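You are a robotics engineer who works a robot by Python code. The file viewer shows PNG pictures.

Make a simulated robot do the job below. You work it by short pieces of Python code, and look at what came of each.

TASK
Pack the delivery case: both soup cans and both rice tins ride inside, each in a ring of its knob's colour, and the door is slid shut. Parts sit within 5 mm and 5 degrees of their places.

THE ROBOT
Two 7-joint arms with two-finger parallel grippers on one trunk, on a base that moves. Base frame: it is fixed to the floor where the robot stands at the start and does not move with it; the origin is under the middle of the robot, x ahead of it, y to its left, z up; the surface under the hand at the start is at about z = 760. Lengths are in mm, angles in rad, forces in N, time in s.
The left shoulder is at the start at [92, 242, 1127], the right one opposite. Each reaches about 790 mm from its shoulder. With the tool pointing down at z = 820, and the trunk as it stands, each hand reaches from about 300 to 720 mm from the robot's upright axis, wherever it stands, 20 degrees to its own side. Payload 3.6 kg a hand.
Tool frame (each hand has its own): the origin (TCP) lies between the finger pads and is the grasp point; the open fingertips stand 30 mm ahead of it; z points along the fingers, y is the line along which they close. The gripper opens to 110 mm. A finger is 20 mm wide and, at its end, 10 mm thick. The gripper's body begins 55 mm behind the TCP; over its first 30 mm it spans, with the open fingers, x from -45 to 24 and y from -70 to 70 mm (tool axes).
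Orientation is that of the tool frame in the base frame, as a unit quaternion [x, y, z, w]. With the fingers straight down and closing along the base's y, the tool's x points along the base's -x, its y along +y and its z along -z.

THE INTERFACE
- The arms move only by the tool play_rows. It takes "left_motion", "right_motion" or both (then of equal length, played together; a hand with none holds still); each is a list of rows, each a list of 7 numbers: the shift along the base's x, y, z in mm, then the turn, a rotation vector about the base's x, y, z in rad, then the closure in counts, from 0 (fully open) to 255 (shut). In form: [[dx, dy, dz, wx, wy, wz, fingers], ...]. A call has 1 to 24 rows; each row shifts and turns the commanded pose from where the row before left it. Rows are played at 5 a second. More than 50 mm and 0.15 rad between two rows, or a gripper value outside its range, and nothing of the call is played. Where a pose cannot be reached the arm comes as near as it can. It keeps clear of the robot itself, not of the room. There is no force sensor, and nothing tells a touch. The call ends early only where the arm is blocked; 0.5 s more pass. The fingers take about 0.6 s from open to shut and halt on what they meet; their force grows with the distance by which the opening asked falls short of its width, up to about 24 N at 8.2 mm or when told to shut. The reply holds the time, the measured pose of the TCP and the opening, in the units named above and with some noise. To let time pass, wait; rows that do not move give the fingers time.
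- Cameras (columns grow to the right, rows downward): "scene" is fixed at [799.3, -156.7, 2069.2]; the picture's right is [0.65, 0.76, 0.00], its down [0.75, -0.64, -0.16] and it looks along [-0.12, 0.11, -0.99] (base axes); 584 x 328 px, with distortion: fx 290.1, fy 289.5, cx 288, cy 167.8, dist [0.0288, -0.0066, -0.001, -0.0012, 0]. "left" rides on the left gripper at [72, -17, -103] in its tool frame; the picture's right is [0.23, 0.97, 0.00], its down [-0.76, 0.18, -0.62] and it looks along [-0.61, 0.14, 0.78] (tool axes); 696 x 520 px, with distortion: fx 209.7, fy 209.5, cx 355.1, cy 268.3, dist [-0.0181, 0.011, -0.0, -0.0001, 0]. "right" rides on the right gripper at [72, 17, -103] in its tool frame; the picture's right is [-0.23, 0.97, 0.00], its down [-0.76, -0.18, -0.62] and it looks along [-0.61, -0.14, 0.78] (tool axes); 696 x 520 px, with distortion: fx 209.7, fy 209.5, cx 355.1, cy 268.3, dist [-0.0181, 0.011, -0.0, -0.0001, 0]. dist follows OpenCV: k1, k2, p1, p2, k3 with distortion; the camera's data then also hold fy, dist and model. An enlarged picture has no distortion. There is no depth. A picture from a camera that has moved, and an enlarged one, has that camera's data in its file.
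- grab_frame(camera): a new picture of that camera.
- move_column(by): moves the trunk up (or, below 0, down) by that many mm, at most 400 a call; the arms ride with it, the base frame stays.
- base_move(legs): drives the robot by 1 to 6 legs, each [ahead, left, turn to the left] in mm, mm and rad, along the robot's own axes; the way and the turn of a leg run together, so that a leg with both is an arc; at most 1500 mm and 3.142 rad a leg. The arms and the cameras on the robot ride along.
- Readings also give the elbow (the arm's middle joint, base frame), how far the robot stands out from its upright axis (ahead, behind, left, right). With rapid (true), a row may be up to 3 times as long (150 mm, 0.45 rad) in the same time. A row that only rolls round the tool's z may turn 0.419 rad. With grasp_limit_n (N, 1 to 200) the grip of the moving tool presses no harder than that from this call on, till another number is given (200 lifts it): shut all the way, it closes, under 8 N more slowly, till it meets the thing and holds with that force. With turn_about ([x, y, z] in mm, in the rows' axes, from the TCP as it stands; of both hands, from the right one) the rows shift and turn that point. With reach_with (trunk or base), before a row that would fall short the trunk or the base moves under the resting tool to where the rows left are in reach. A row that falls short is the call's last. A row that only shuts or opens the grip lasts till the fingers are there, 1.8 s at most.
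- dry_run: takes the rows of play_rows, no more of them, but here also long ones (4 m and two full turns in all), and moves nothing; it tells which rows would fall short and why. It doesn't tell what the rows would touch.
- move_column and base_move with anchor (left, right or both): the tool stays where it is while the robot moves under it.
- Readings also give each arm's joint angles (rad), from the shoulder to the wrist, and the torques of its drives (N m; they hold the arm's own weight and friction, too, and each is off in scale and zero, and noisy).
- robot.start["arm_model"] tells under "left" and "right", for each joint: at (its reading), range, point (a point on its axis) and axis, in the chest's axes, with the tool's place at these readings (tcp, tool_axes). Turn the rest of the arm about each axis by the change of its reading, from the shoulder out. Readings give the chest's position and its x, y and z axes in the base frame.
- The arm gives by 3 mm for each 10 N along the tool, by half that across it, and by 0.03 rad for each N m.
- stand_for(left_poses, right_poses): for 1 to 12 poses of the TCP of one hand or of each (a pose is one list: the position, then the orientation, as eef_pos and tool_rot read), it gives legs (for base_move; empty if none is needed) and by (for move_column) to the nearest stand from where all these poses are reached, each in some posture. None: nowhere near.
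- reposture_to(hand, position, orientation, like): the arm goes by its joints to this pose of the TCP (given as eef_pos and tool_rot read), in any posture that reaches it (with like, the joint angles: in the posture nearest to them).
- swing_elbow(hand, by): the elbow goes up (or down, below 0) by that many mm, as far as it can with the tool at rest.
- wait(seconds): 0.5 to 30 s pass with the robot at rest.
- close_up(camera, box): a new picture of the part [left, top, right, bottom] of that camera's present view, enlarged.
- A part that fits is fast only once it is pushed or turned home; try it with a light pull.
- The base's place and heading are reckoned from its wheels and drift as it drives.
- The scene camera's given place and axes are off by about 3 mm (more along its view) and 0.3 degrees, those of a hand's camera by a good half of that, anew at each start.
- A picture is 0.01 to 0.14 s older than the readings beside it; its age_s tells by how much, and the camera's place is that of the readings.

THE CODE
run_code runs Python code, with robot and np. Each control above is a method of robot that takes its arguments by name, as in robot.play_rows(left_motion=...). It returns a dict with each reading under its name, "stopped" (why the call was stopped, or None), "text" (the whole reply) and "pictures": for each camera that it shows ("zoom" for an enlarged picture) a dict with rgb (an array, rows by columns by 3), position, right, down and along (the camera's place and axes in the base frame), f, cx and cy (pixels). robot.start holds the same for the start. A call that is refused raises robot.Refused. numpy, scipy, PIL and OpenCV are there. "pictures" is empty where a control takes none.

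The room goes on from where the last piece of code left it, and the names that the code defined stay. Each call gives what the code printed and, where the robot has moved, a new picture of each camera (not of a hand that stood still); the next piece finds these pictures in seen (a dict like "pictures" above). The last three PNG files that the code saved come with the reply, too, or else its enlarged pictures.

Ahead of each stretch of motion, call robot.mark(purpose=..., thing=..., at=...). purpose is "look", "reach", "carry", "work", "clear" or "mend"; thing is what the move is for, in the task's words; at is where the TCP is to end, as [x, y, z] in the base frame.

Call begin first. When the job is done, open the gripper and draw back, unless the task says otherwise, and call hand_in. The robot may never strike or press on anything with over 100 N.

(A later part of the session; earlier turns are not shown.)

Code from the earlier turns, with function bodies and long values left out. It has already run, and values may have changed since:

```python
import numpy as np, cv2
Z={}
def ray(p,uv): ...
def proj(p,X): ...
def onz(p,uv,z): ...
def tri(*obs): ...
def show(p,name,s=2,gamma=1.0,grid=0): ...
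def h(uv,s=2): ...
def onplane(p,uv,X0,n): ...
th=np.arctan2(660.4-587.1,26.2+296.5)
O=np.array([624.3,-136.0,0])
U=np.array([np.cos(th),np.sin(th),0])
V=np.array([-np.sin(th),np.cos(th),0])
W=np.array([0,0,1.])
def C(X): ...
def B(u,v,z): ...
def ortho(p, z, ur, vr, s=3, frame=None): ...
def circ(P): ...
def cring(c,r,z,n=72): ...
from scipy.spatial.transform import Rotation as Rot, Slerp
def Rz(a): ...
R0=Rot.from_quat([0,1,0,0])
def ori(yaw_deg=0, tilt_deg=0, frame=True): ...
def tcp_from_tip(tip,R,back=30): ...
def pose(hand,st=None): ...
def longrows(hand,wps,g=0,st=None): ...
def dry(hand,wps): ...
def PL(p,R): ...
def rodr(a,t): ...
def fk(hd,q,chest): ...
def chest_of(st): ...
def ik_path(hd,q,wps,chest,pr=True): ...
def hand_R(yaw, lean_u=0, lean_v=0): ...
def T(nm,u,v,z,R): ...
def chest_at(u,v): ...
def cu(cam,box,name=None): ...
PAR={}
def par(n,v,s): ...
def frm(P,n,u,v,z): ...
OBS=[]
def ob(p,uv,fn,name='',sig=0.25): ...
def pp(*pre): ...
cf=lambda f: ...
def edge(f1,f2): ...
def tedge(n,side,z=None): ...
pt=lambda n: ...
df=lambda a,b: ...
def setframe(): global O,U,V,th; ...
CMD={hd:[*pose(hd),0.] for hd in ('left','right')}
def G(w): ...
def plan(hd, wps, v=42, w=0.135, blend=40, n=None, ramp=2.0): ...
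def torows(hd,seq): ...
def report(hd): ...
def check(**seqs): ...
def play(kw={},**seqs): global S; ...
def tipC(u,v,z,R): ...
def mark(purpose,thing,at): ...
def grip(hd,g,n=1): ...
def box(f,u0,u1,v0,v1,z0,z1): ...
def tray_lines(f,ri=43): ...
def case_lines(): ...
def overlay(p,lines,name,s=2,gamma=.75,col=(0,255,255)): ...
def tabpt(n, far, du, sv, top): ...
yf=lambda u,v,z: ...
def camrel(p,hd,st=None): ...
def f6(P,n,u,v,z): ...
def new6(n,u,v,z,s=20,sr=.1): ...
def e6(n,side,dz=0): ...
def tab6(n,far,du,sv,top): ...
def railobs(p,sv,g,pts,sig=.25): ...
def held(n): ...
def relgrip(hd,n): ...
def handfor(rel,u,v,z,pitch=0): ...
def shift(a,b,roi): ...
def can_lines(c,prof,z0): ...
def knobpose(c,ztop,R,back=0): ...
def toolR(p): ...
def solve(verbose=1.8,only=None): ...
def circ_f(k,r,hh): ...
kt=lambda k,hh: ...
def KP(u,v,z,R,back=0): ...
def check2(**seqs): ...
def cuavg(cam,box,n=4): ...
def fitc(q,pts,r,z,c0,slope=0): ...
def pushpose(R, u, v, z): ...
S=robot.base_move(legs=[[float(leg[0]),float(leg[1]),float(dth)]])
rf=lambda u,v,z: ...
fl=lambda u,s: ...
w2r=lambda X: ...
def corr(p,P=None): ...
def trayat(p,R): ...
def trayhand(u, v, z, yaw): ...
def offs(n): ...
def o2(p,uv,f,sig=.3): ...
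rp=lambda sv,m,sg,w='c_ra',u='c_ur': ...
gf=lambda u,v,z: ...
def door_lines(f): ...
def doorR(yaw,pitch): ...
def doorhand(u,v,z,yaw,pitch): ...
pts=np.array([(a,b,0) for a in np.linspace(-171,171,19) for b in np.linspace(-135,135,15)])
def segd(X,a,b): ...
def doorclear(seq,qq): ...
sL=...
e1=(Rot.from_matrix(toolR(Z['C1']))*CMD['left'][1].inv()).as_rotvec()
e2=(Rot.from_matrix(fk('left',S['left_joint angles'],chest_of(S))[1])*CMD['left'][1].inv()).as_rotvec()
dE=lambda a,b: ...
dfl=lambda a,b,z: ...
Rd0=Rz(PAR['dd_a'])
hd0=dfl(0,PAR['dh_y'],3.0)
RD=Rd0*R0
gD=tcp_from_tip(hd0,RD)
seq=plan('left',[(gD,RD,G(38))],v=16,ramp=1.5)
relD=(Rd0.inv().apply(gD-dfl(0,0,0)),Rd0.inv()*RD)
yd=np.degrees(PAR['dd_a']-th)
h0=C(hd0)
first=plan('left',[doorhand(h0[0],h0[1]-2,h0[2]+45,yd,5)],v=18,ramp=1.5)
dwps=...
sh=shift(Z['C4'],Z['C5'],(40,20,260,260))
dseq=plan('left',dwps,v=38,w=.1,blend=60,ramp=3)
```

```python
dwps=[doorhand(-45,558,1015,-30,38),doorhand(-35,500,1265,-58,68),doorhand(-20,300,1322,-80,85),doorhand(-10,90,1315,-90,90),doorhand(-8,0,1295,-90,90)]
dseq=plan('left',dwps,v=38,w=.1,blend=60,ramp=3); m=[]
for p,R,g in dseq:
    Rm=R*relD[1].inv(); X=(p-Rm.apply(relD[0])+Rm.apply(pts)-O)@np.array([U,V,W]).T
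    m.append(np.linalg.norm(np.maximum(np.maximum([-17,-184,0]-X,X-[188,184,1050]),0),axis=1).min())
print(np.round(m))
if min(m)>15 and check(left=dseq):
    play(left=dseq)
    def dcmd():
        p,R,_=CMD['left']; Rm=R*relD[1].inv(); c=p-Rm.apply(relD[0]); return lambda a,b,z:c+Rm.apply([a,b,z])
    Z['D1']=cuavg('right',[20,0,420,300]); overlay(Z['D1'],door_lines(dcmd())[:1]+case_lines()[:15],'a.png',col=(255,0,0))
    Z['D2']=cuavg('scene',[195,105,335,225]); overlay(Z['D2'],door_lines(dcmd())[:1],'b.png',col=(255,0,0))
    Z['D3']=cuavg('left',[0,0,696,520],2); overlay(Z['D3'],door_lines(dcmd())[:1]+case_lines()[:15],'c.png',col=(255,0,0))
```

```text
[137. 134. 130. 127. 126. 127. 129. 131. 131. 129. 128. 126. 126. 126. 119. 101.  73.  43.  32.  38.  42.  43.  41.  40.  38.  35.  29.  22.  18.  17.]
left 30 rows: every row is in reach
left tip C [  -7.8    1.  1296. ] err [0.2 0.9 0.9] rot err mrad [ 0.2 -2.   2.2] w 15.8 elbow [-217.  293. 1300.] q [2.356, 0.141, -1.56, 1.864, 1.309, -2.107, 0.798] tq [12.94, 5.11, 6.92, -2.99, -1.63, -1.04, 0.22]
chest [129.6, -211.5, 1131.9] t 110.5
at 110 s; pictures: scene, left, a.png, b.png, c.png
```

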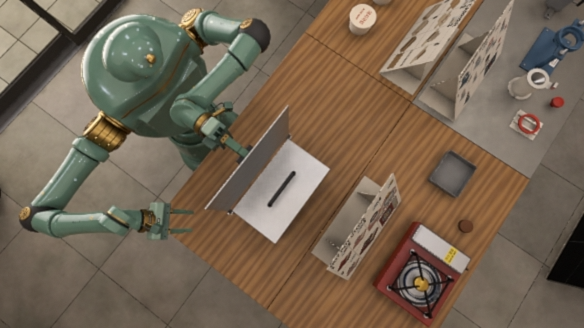

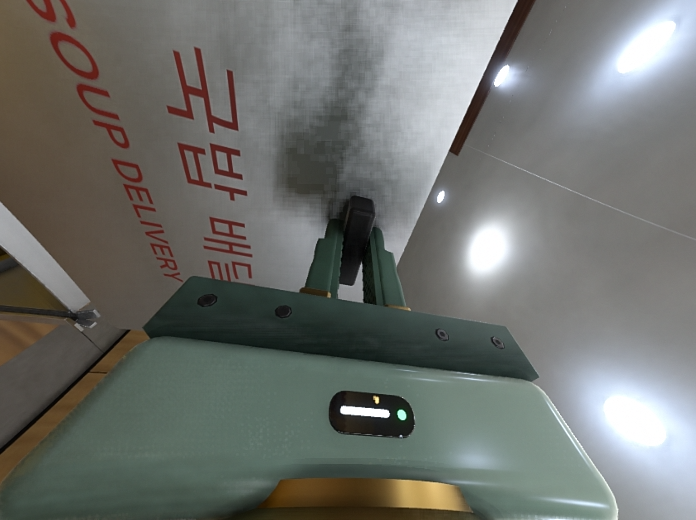

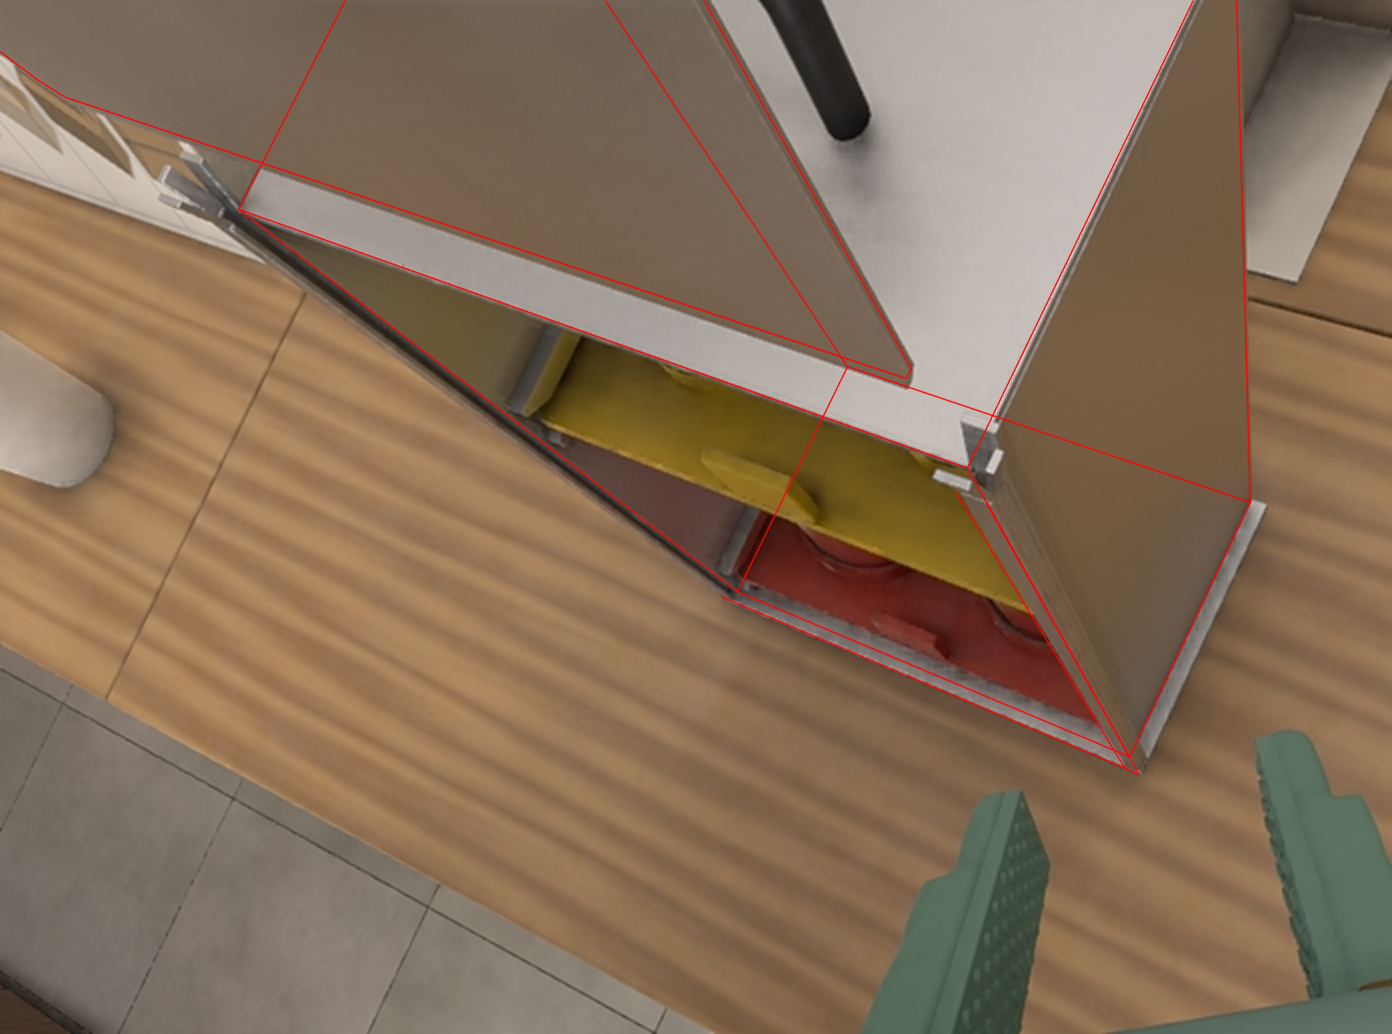

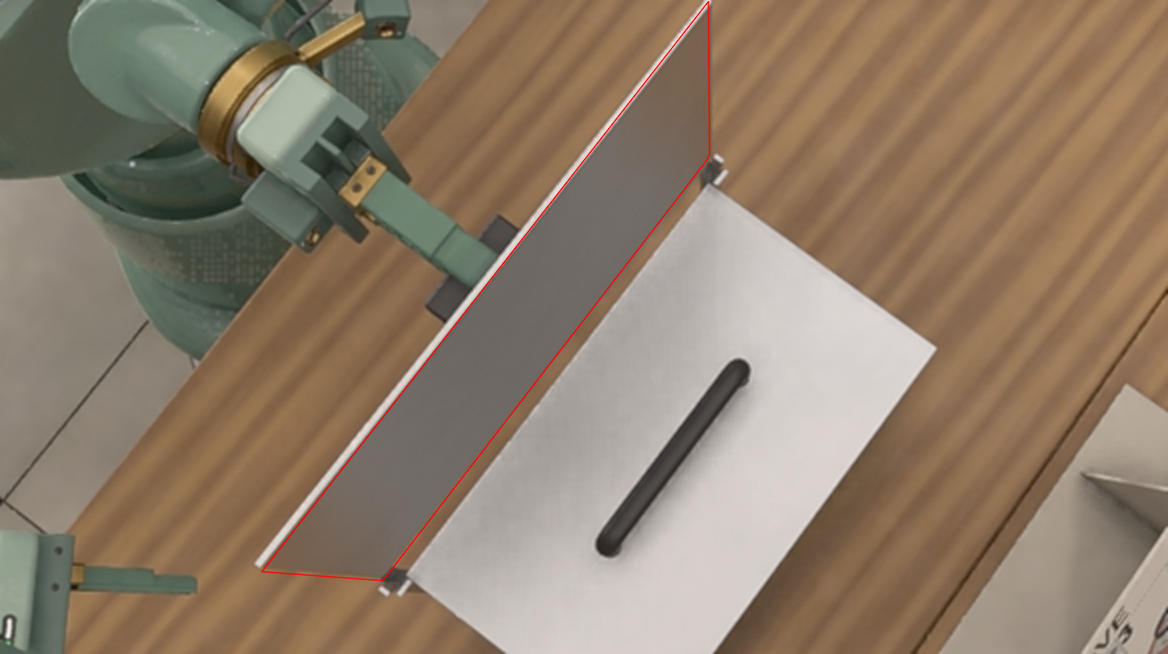

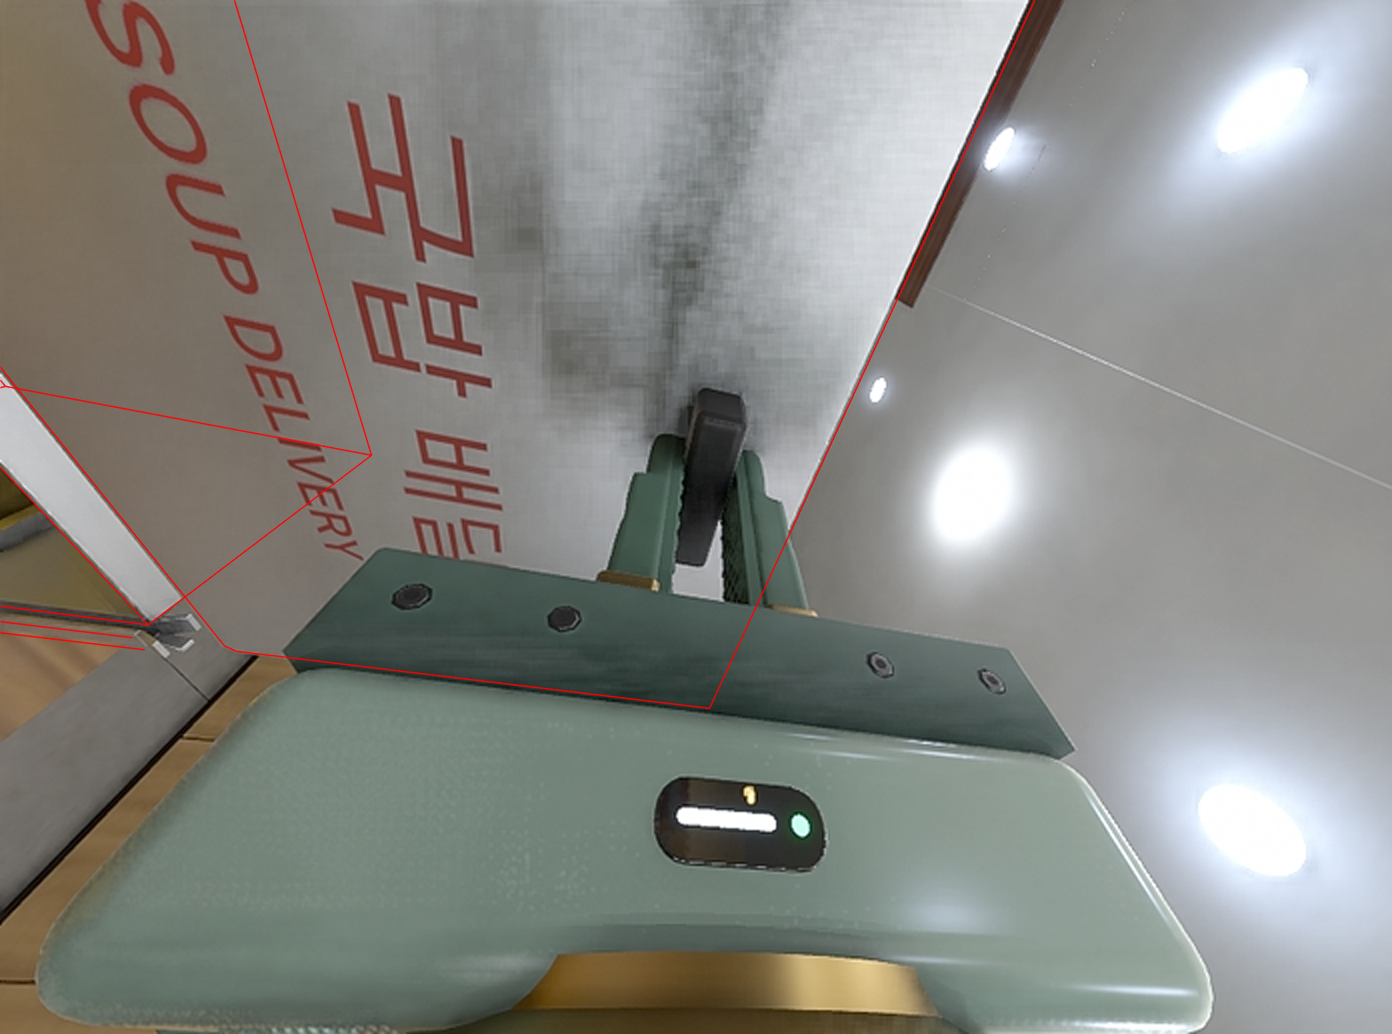

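```python
Z['E1']=cuavg('right',[245,75,345,160]); show(Z['E1'],'a.png',2,.7)
Z['E2']=cuavg('right',[30,10,140,95]); show(Z['E2'],'b.png',2,.7)
Z['E3']=cuavg('left',[50,270,160,355]); show(Z['E3'],'c.png',2,.7)
```

```text
at 110 s; pictures: a.png, b.png, c.png
```

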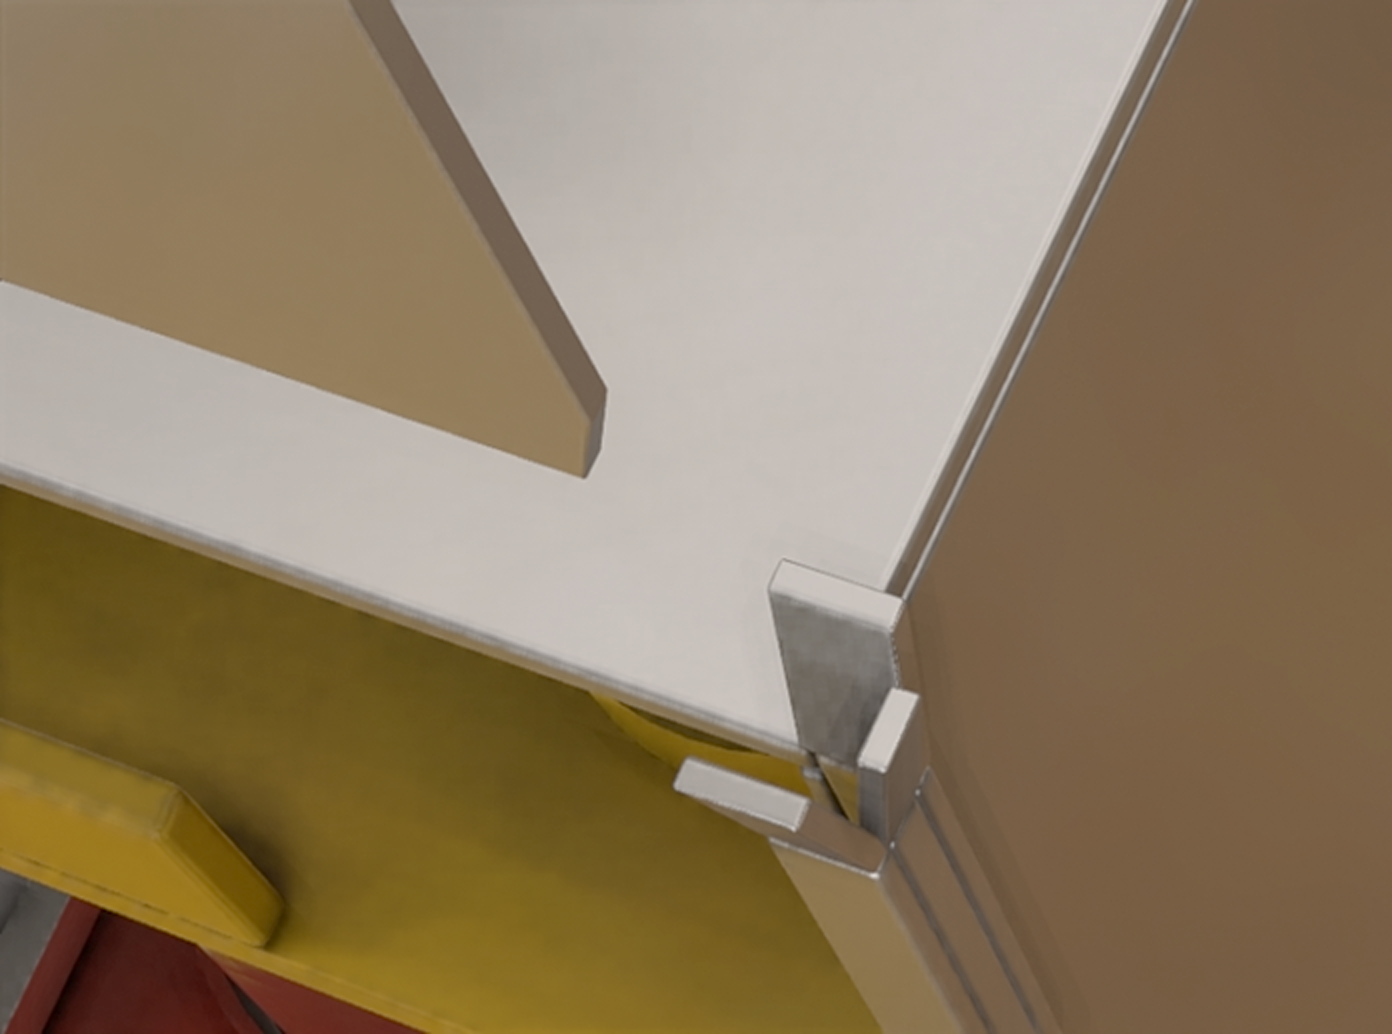

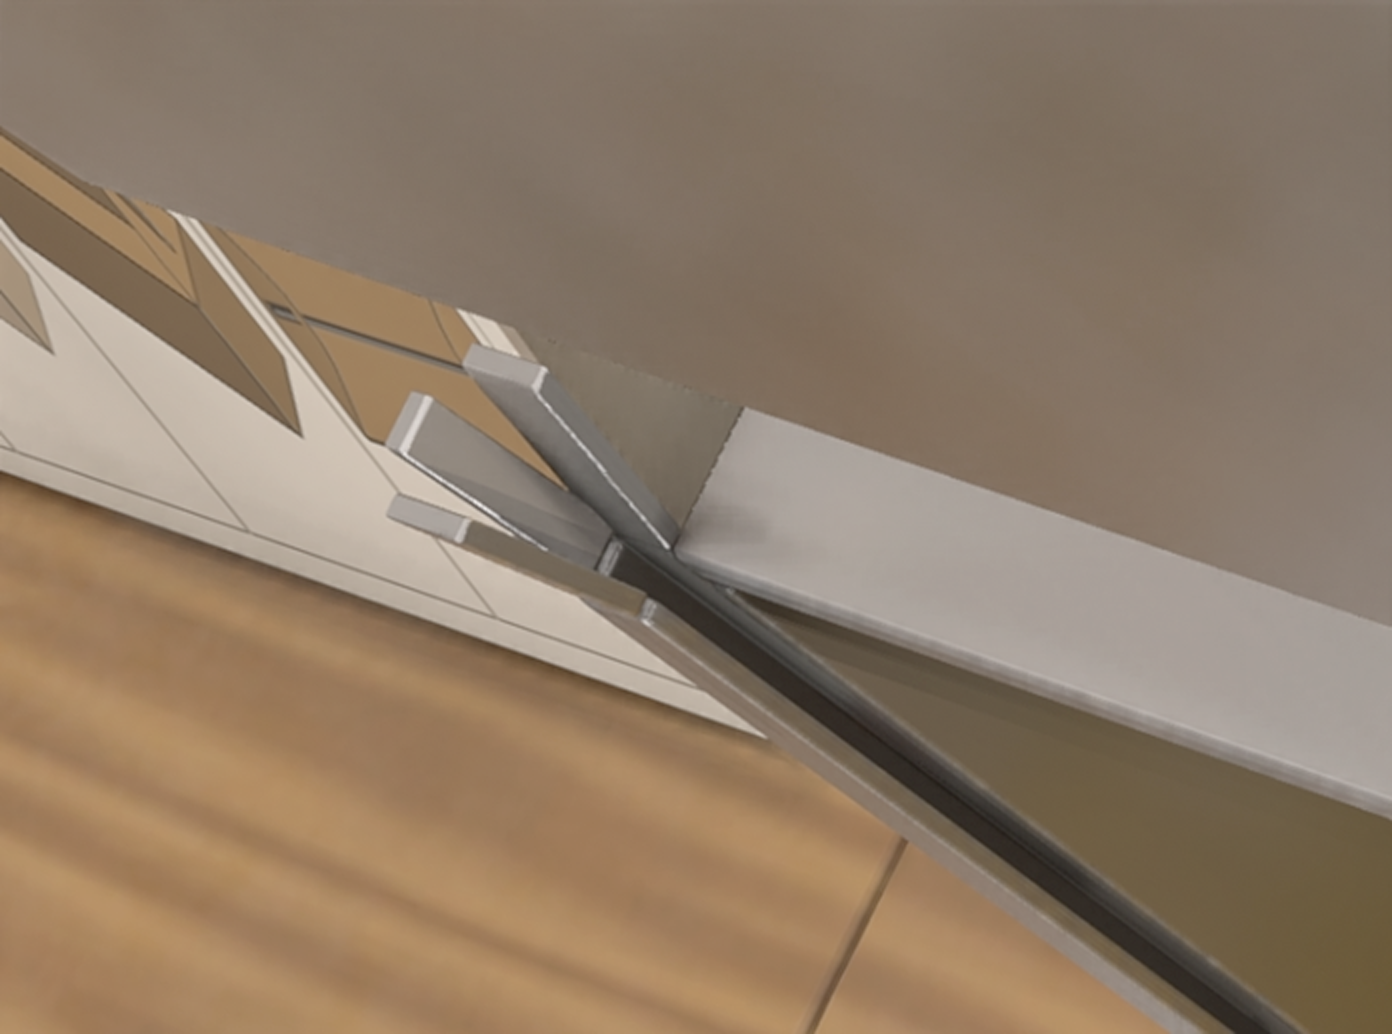

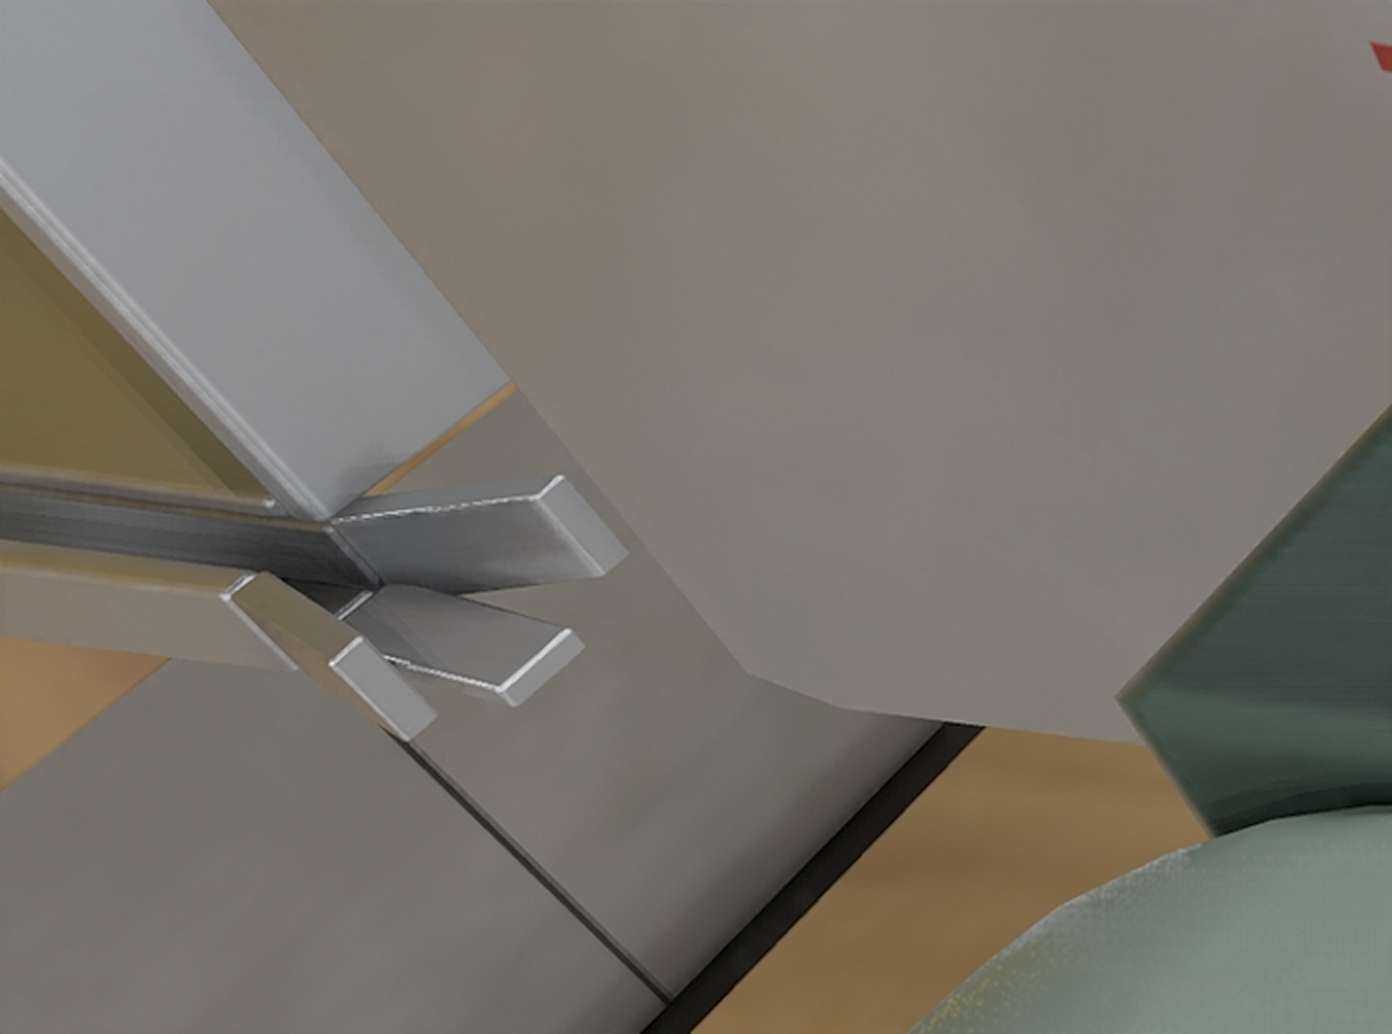

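```python
Z['E4']=cuavg('scene',[190,180,280,230],8); show(Z['E4'],'a.png',2,.8)
Z['E5']=cuavg('scene',[245,98,335,150],8); show(Z['E5'],'b.png',2,.8)
Z['E6']=cuavg('right',[0,0,260,100]); show(Z['E6'],'c.png',2,.7)
```

```text
at 110 s; pictures: a.png, b.png, c.png
```

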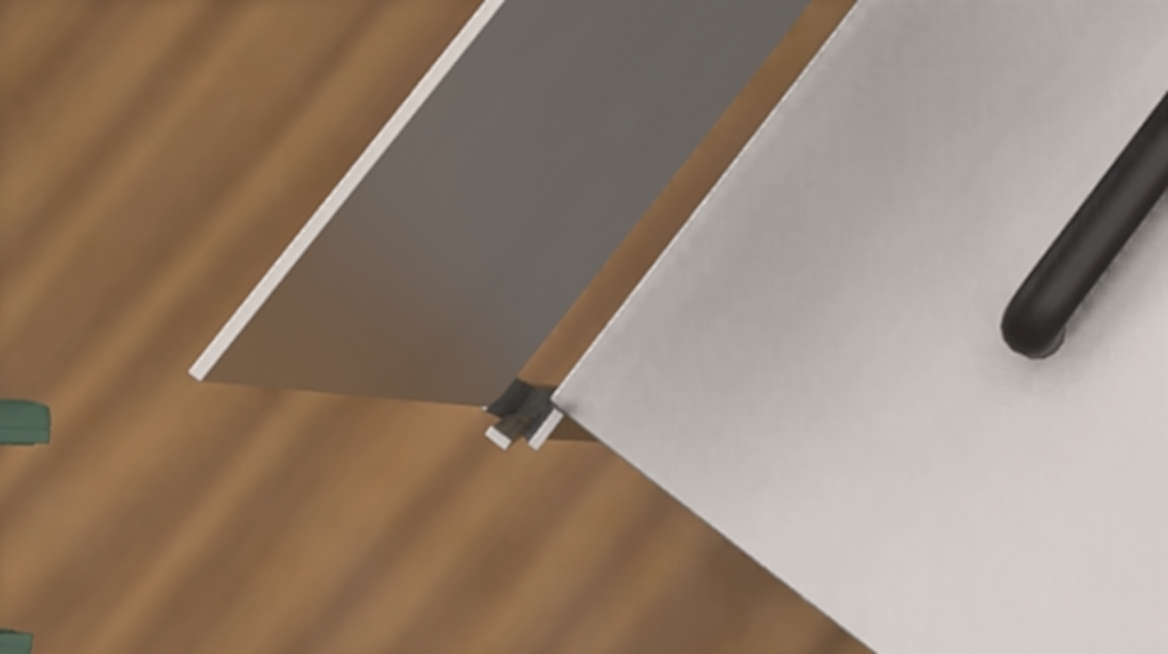

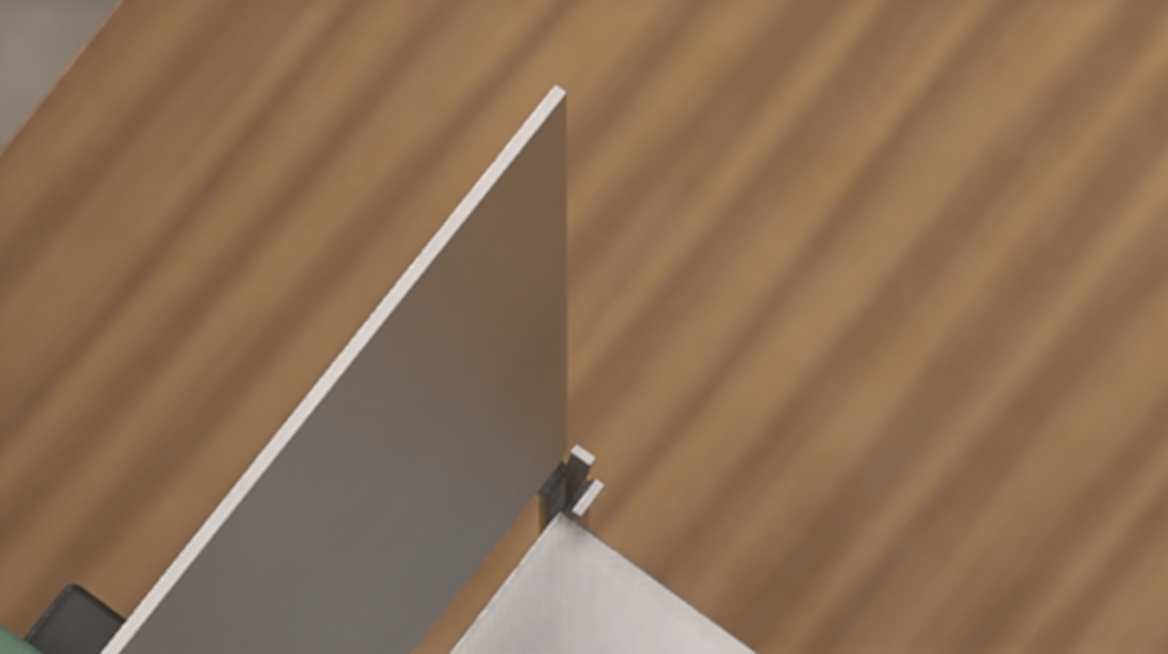

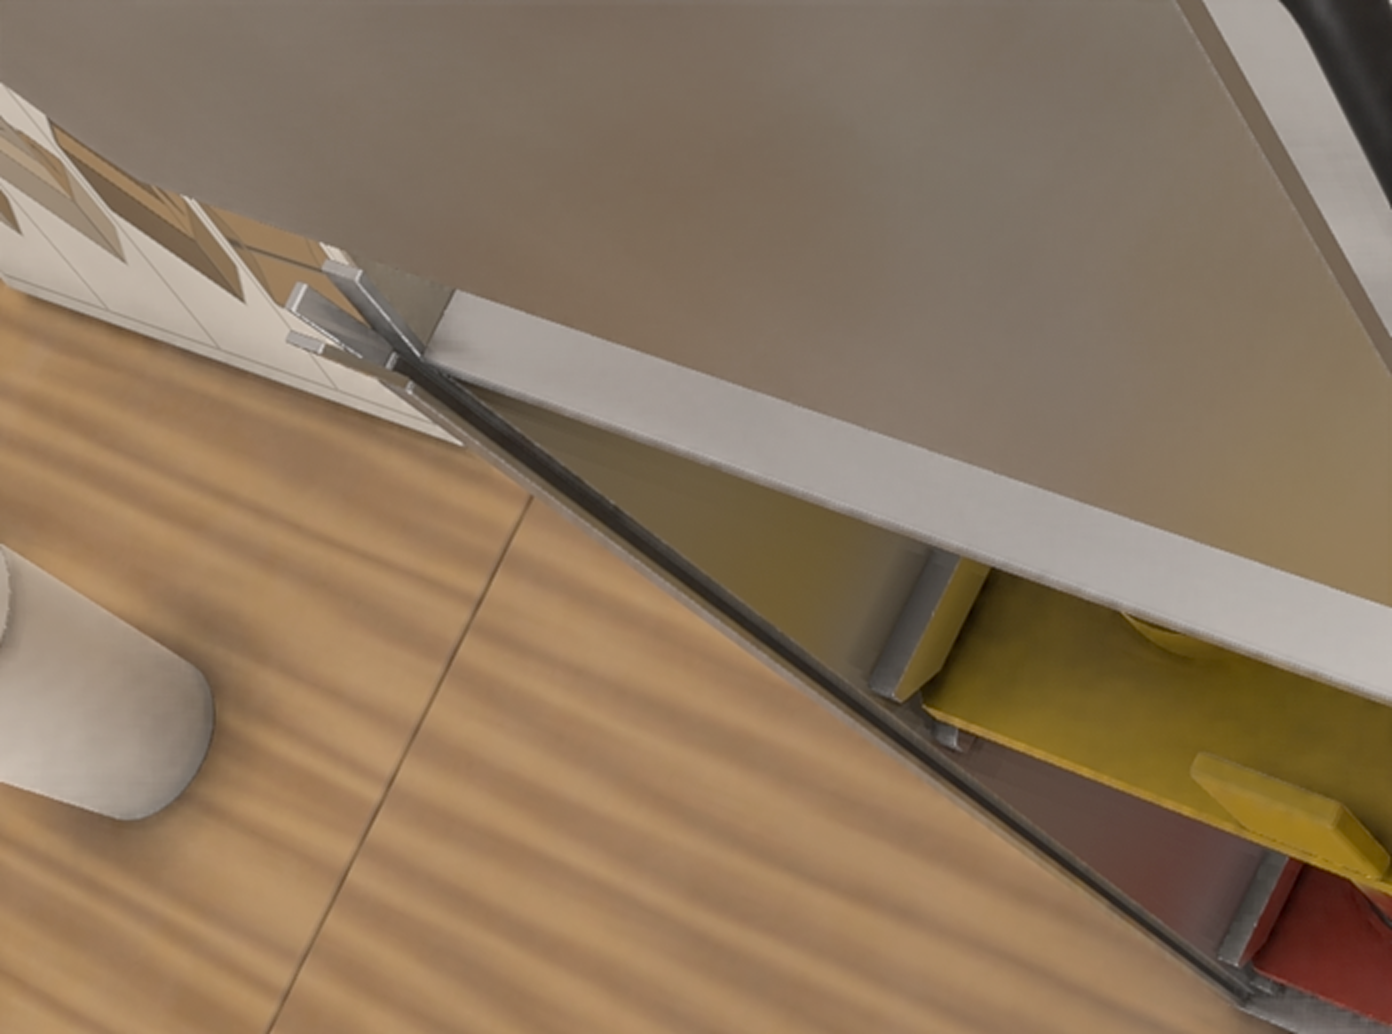

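```python
print(CMD['left'][0], CMD['left'][1].as_quat(), CMD['left'][2])
print(list(Z.keys()))
print({k:v for k,v in Z['E1'].items() if k!='rgb'}, Z['E1']['rgb'].shape)
```

```text
[ 583.7 -143.4 1295. ] [0.4 0.6 0.6 0.4] 255.0
['s1', 's2', 's3', 'l1', 'l2', 'l3', 'r1', 'r2', 'r3', 's4', 's5', 's6', 'r4', 'l4', 'l5', 'l6', 'r6', 'r7', 'sy', 'sr', 'ly', 'ld', 'r8', 'l8', 'l9', 'a1', 'a2', 'b1', 'b2', 'c1', 'c2', 'd1', 'd2', 'd3', 'd4', 'd5', 'd6', 'e1', 'e2', 'f1', 'f3', 'g1', 'g2', 'g3', 'i1', 'i2', 'j1', 'j2', 'k1', 'k2', 'k3', 'm1', 'm2', 'm3', 'm4', 'n1', 'n2', 'n3', 'n4', 'n5', 'n6', 'n7', 'n8', 'n9', 'n10', 'n11', 'o1', 'o2', 'p1', 'p2', 'p3', 'q1', 'q2', 't1', 't2', 't3', 'u1', 'u2', 'u3', 'v1', 'v2', 'v3', 'v4', 'v5', 'v6', 'w1', 'w2', 'x1', 'x2', 'y1', 'y2', 'y3', 'z1', 'z3', 'z4', 'z5', 'z6', 'z7', 'A1', 'A2', 'A3', 'A4', 'A5', 'A6', 'A7', 'A8', 'A9', 'A10', 'B1', 'B2', 'B3', 'B4', 'C1', 'C2', 'C3', 'C4', 'C5', 'D1', 'D2', 'D3', 'E1', 'E2', 'E3', 'E4', 'E5', 'E6']
{'position': array([ 586.7, -457.3, 1219.6]), 'right': array([ 0.6, -0.8, -0.2]), 'down': array([-0.8, -0.6, -0.1]), 'along': array([-0. ,  0.2, -1. ]), 'f': 1261.2, 'cx': 711.8, 'cy': 1171.8, 'age_s': 0.087, 'cam': 'right', 'stand': 1, 'rep': array([ 586.2, -456.4, 1218.7])} (517, 696, 3)
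at 110 s; pictures: none, as the robot has not moved
```

```python
np.set_printoptions(precision=1,suppress=True)
print({k:round(PAR[k],1) for k in PAR if k.startswith('c_') or k.startswith('d')})
f=dcmd()
for x in [(-170.8,-134.6),(170.8,-134.6),(-170.8,134.6),(170.8,134.6)]: print(C(f(*x,0)))
zb=C(f(0,-134.6,0))[2]; zt=C(f(0,134.6,0))[2]
def oz(n,uv,z): return C(onplane(corr(Z[n]),h(uv),B(0,0,z),W))
def ov(n,uv,v): return C(onplane(corr(Z[n]),h(uv),B(0,v,0),V))
def ou(n,uv,u): return C(onplane(corr(Z[n]),h(uv),B(u,0,0),U))
for n in ['E1','E2','E3','E4','E5']: print(n,'cam',C(corr(Z[n])['position']))
print('E1 door bottom',oz('E1',(2,281),zb),oz('E1',(582,477),zb))
print('E1 right front edge',ov('E1',(349,2),-170.8),ov('E1',(588,420),-170.8))
print('E1 right back edge',ov('E1',(390,2),-170.8),ov('E1',(607,389),-170.8))
print('E1 strip top',oz('E1',(877,877),1029.4),oz('E1',(770,841),1029.4))
print('E1 case top edge',oz('E1',(2,462),1029.4),oz('E1',(790,745),1029.4))
print('E2 door bottom',oz('E2',(90,184),zb),oz('E2',(1390,627),zb))
print('E2 case',oz('E2',(677,553),1029.4),oz('E2',(647,622),1029.4),oz('E2',(582,600),1029.4),oz('E2',(1390,806),1029.4))
print('E3 door bottom',oz('E3',(208,2),zb),oz('E3',(748,672),zb))
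print('E3 door right',ov('E3',(842,707),-170.8),ov('E3',(1140,745),-170.8))
print('E3 case',oz('E3',(328,521),1029.4),oz('E3',(222,598),1029.4),oz('E3',(297,669),1029.4))
print('E4',oz('E4',(188,372),zt),oz('E4',(200,381),zt),oz('E4',(520,376),zb),oz('E4',(810,2),zb),oz('E4',(551,399),1029.4),oz('E4',(858,2),1029.4))
print('E5',oz('E5',(556,85),zt),oz('E5',(567,93),zt),oz('E5',(415,652),zb),oz('E5',(535,500),zb),oz('E5',(450,652),1029.4),oz('E5',(560,514),1029.4))
L=door_lines(f)+case_lines()
overlay(Z['E1'],L,'a.png');overlay(Z['E2'],L,'b.png');overlay(Z['E3'],L,'c.png')
```

```text
{'c_x': np.float64(620.8), 'c_y': np.float64(-135.1), 'c_a': np.float64(0.2), 'c_wt': np.float64(164.0), 'c_zt': np.float64(1029.4), 'c_D': np.float64(187.8), 'c_uf': np.float64(-8.1), 'c_wf': np.float64(174.8), 'c_ci': np.float64(164.2), 'c_ur': np.float64(2.7), 'c_ra': np.float64(150.8), 'c_wb': np.float64(161.3), 'c_g1': np.float64(778.8), 'c_g2': np.float64(922.3), 'c_mo': np.float64(11.7), 'c_mi': np.float64(8.8), 'c_gap': np.float64(4.0), 'c_fl': np.float64(18.1), 'c_fz': np.float64(1043.0), 'c_fu1': np.float64(-16.0), 'c_fu2': np.float64(4.0), 'c_fv': np.float64(183.0), 'd_x': np.float64(445.5), 'd_y': np.float64(325.8), 'd_a': np.float64(0.0), 'd_w': np.float64(170.8), 'd_h': np.float64(134.6), 'd_t': np.float64(2.1), 'c_uff': np.float64(-7.9), 'c_ff': np.float64(0.1), 'c_wff': np.float64(175.5), 'c_Di': np.float64(186.2), 'dh_y': 93.0, 'dh_h': 23.0, 'dd_x': np.float64(445.4), 'dd_y': np.float64(324.2), 'dd_a': np.float64(0.0), 'dd_z': np.float64(761.6)}
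[  -5.   170.8 1067.4]
[  -5.  -170.8 1067.4]
[  -5.   170.8 1336.6]
[  -5.  -170.8 1336.6]
E1 cam [-104.4 -307.9 1219.5]
E2 cam [-104.4 -307.9 1219.5]
E3 cam [-142.2   74.9 1277.6]
E4 cam [ 169.4  -59.7 2066.9]
E5 cam [ 169.4  -59.7 2066.9]
E1 door bottom [  -7.6 -117.1 1067.4] [  -7.6 -168.6 1067.4]
E1 right front edge [  -6.3 -170.8 1099.8] [  -6.3 -170.8 1071.4]
E1 right back edge [  -3.7 -170.8 1097.6] [  -3.6 -170.8 1071.1]
E1 strip top [  -7.8 -176.6 1029.4] [  -8.1 -166.  1029.4]
E1 case top edge [   0.6  -78.2 1029.4] [   0.3 -163.7 1029.4]
E2 door bottom [  -6.8  161.1 1067.4] [  -7.2  -10.1 1067.4]
E2 case [  -0.4  162.  1029.4] [  -8.7  161.3 1029.4] [  -8.9  172.  1029.4] [  -0.4   53.4 1029.4]
E3 door bottom [  -6.1  -88.5 1067.4] [  -6.3 -166.5 1067.4]
E3 door right [  -6.1 -170.8 1072.7] [  -6.3 -170.8 1096.7]
E3 case [   1.9 -164.5 1029.4] [  -6.6 -164.2 1029.4] [  -6.5 -174.7 1029.4]
E4 [  -9.3 -170.  1336.6] [  -6.4 -170.  1336.6] [  -4.7 -159.5 1067.4] [  -4.3  -36.1 1067.4] [  -0.7 -163.1 1029.4] [  -0.3  -27.3 1029.4]
E5 [  -6.   171.7 1336.6] [  -3.   171.7 1336.6] [  -2.3   99.3 1067.4] [  -1.7  154.7 1067.4] [  -0.7  111.5 1029.4] [   0.2  163.8 1029.4]
at 110 s; pictures: a.png, b.png, c.png
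```

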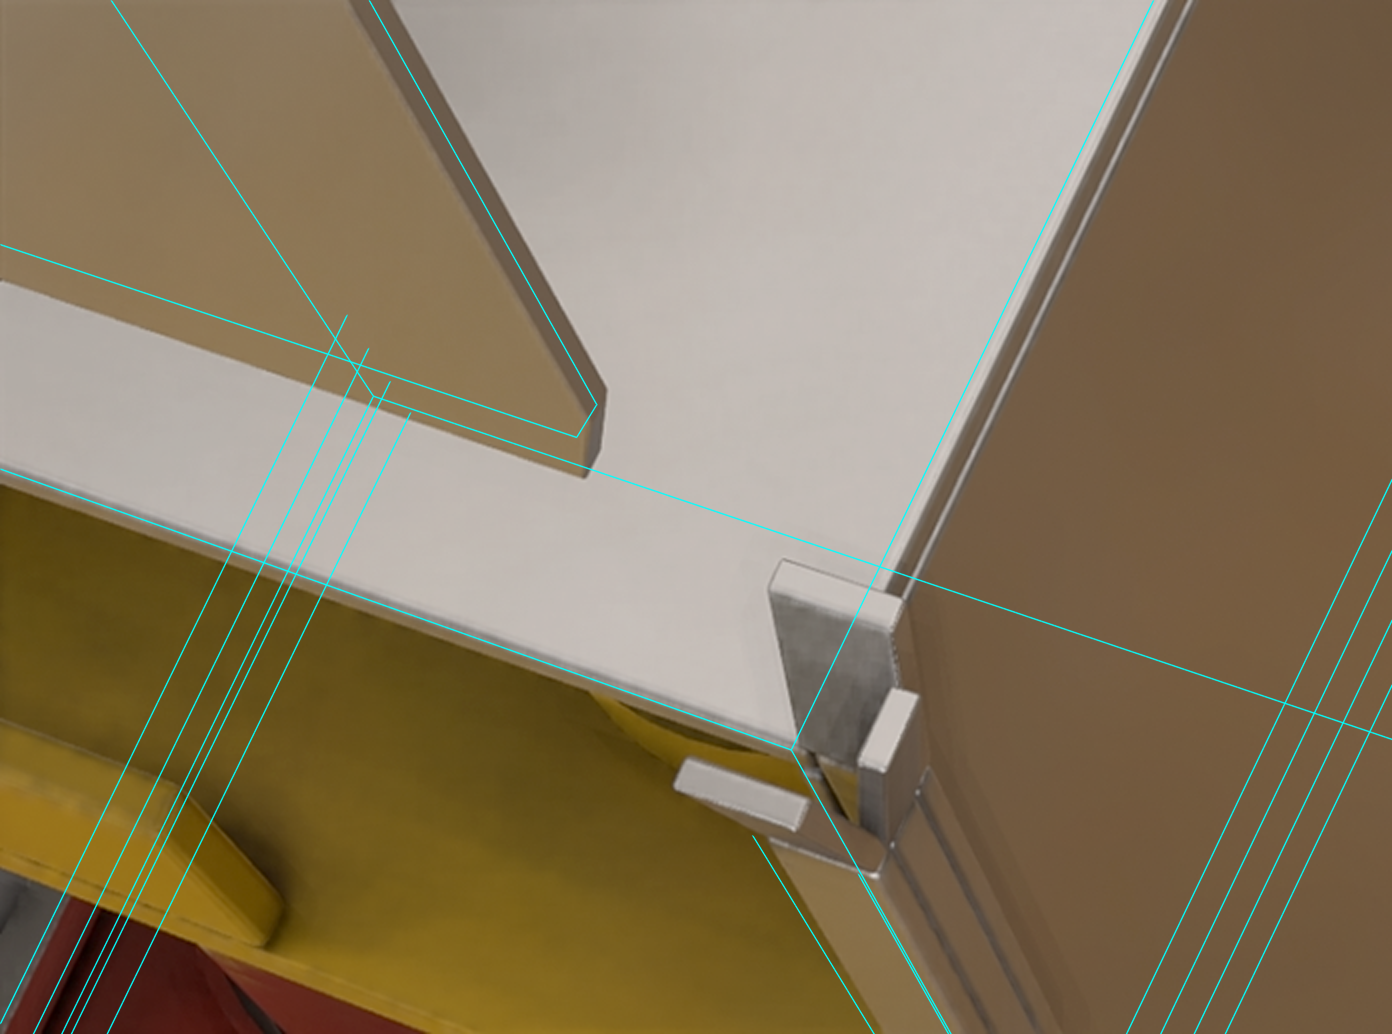

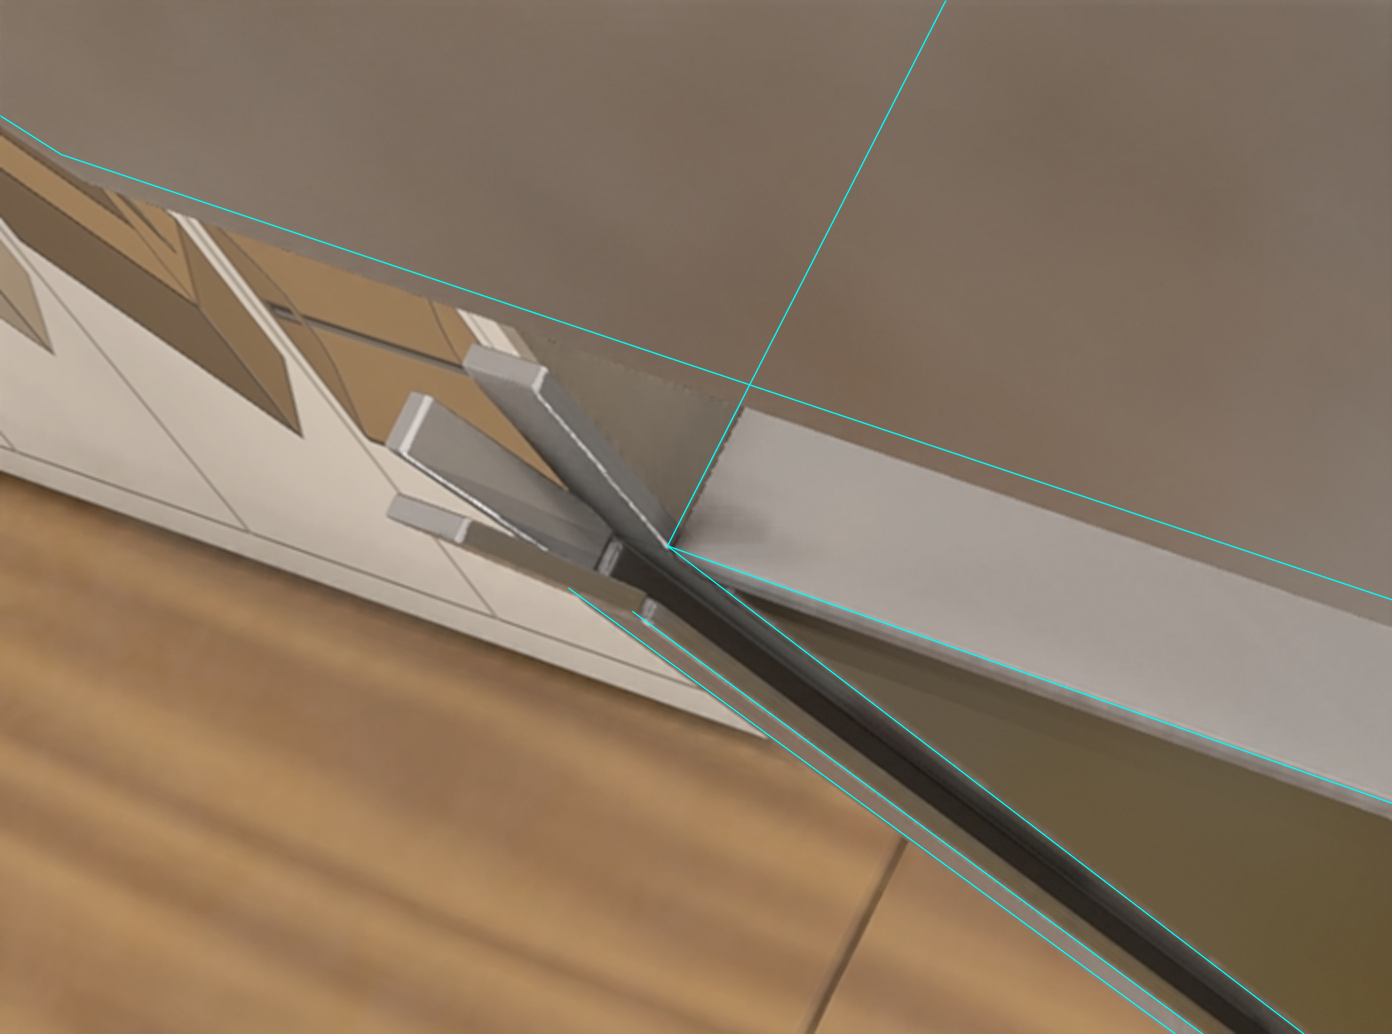

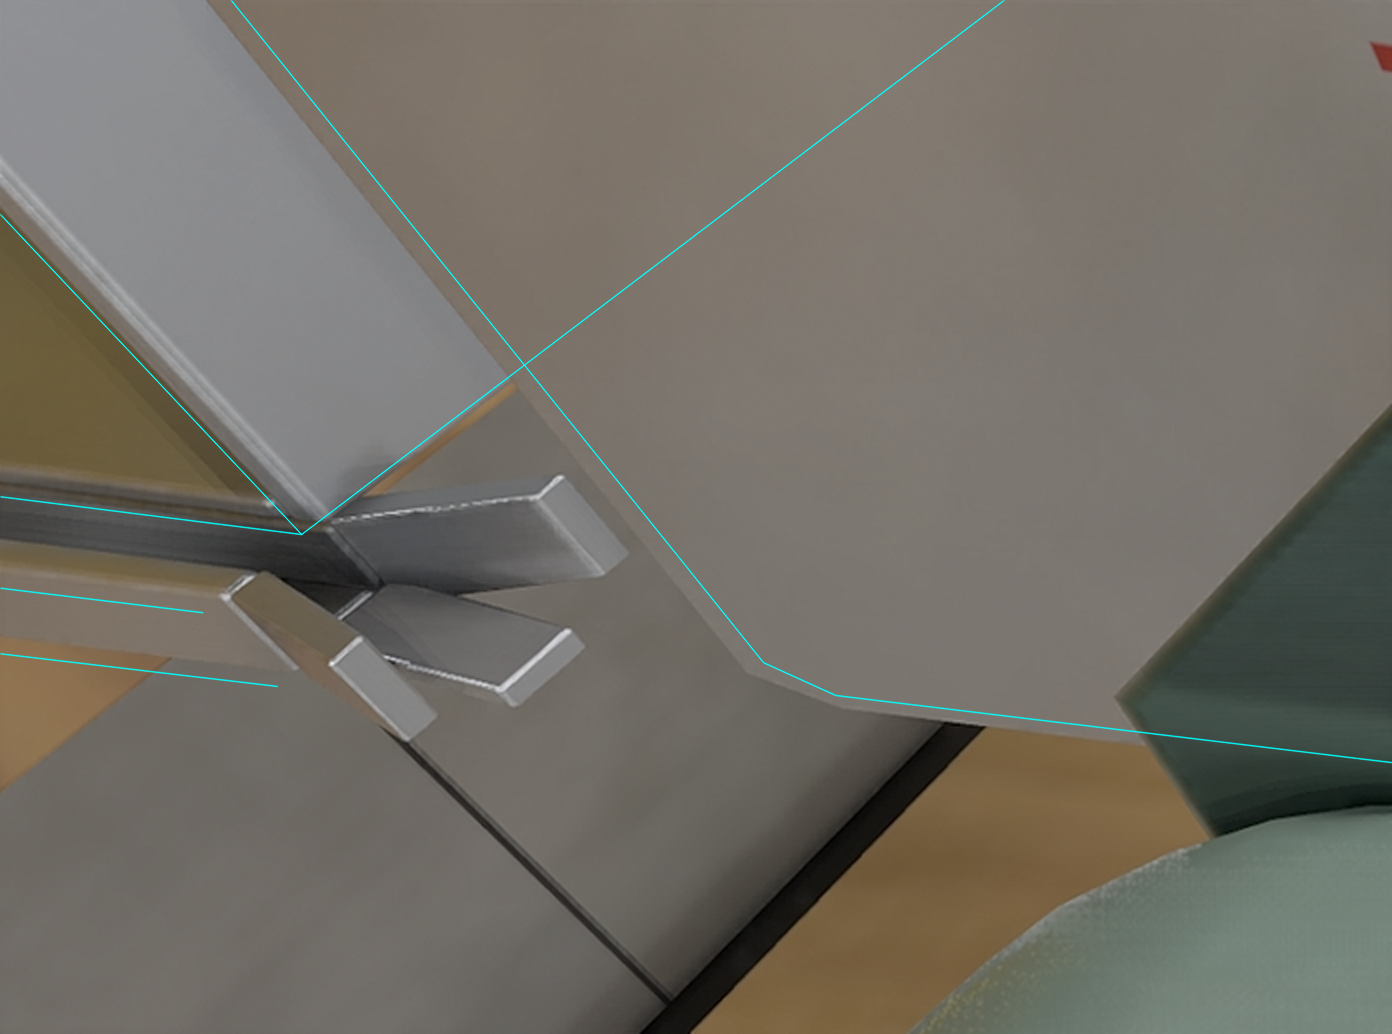

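```python
RD=Rot.from_rotvec(W*0.0065)*Rot.from_rotvec(V*0.003)*doorhand(-8,0,1295,-90,90)[1]
dp=lambda u,v,z:(tipC(u,v,z,RD),RD)
seq=plan('left',[dp(-5.4,-0.3,1280),dp(-5.4,-0.3,1225)],v=12,blend=5,ramp=1.5)
print(len(seq),[np.round(C(s[0]),1) for s in seq])
check(left=seq)
mark('work','door',seq[-1][0])
play(left=seq)
Z['F1']=cuavg('right',[0,0,696,520],1) if False else None
```

```text
8 [array([ -37.4,   -0.1, 1291.5]), array([ -35.8,   -0.4, 1281.7]), array([ -35.4,   -0.5, 1271. ]), array([ -35.4,   -0.5, 1260.2]), array([ -35.4,   -0.5, 1249.4]), array([ -35.4,   -0.5, 1238.6]), array([ -35.4,   -0.5, 1228.7]), array([ -35.4,   -0.5, 1225.1])]
left 8 rows: every row is in reach
left tip C [  -6.5    1.  1226.4] err [-1.1  1.3  1.4] rot err mrad [-3.8  0.6 -0.1] w 15.8 elbow [-200.  282. 1275.] q [2.262, 0.12, -1.679, 1.955, 1.262, -2.197, 0.995] tq [13.68, 4.62, 7.27, -2.24, -1.63, -1.11, 0.17]
chest [129.5, -210.9, 1135.4] t 112.3
at 112 s; pictures: scene, left
```

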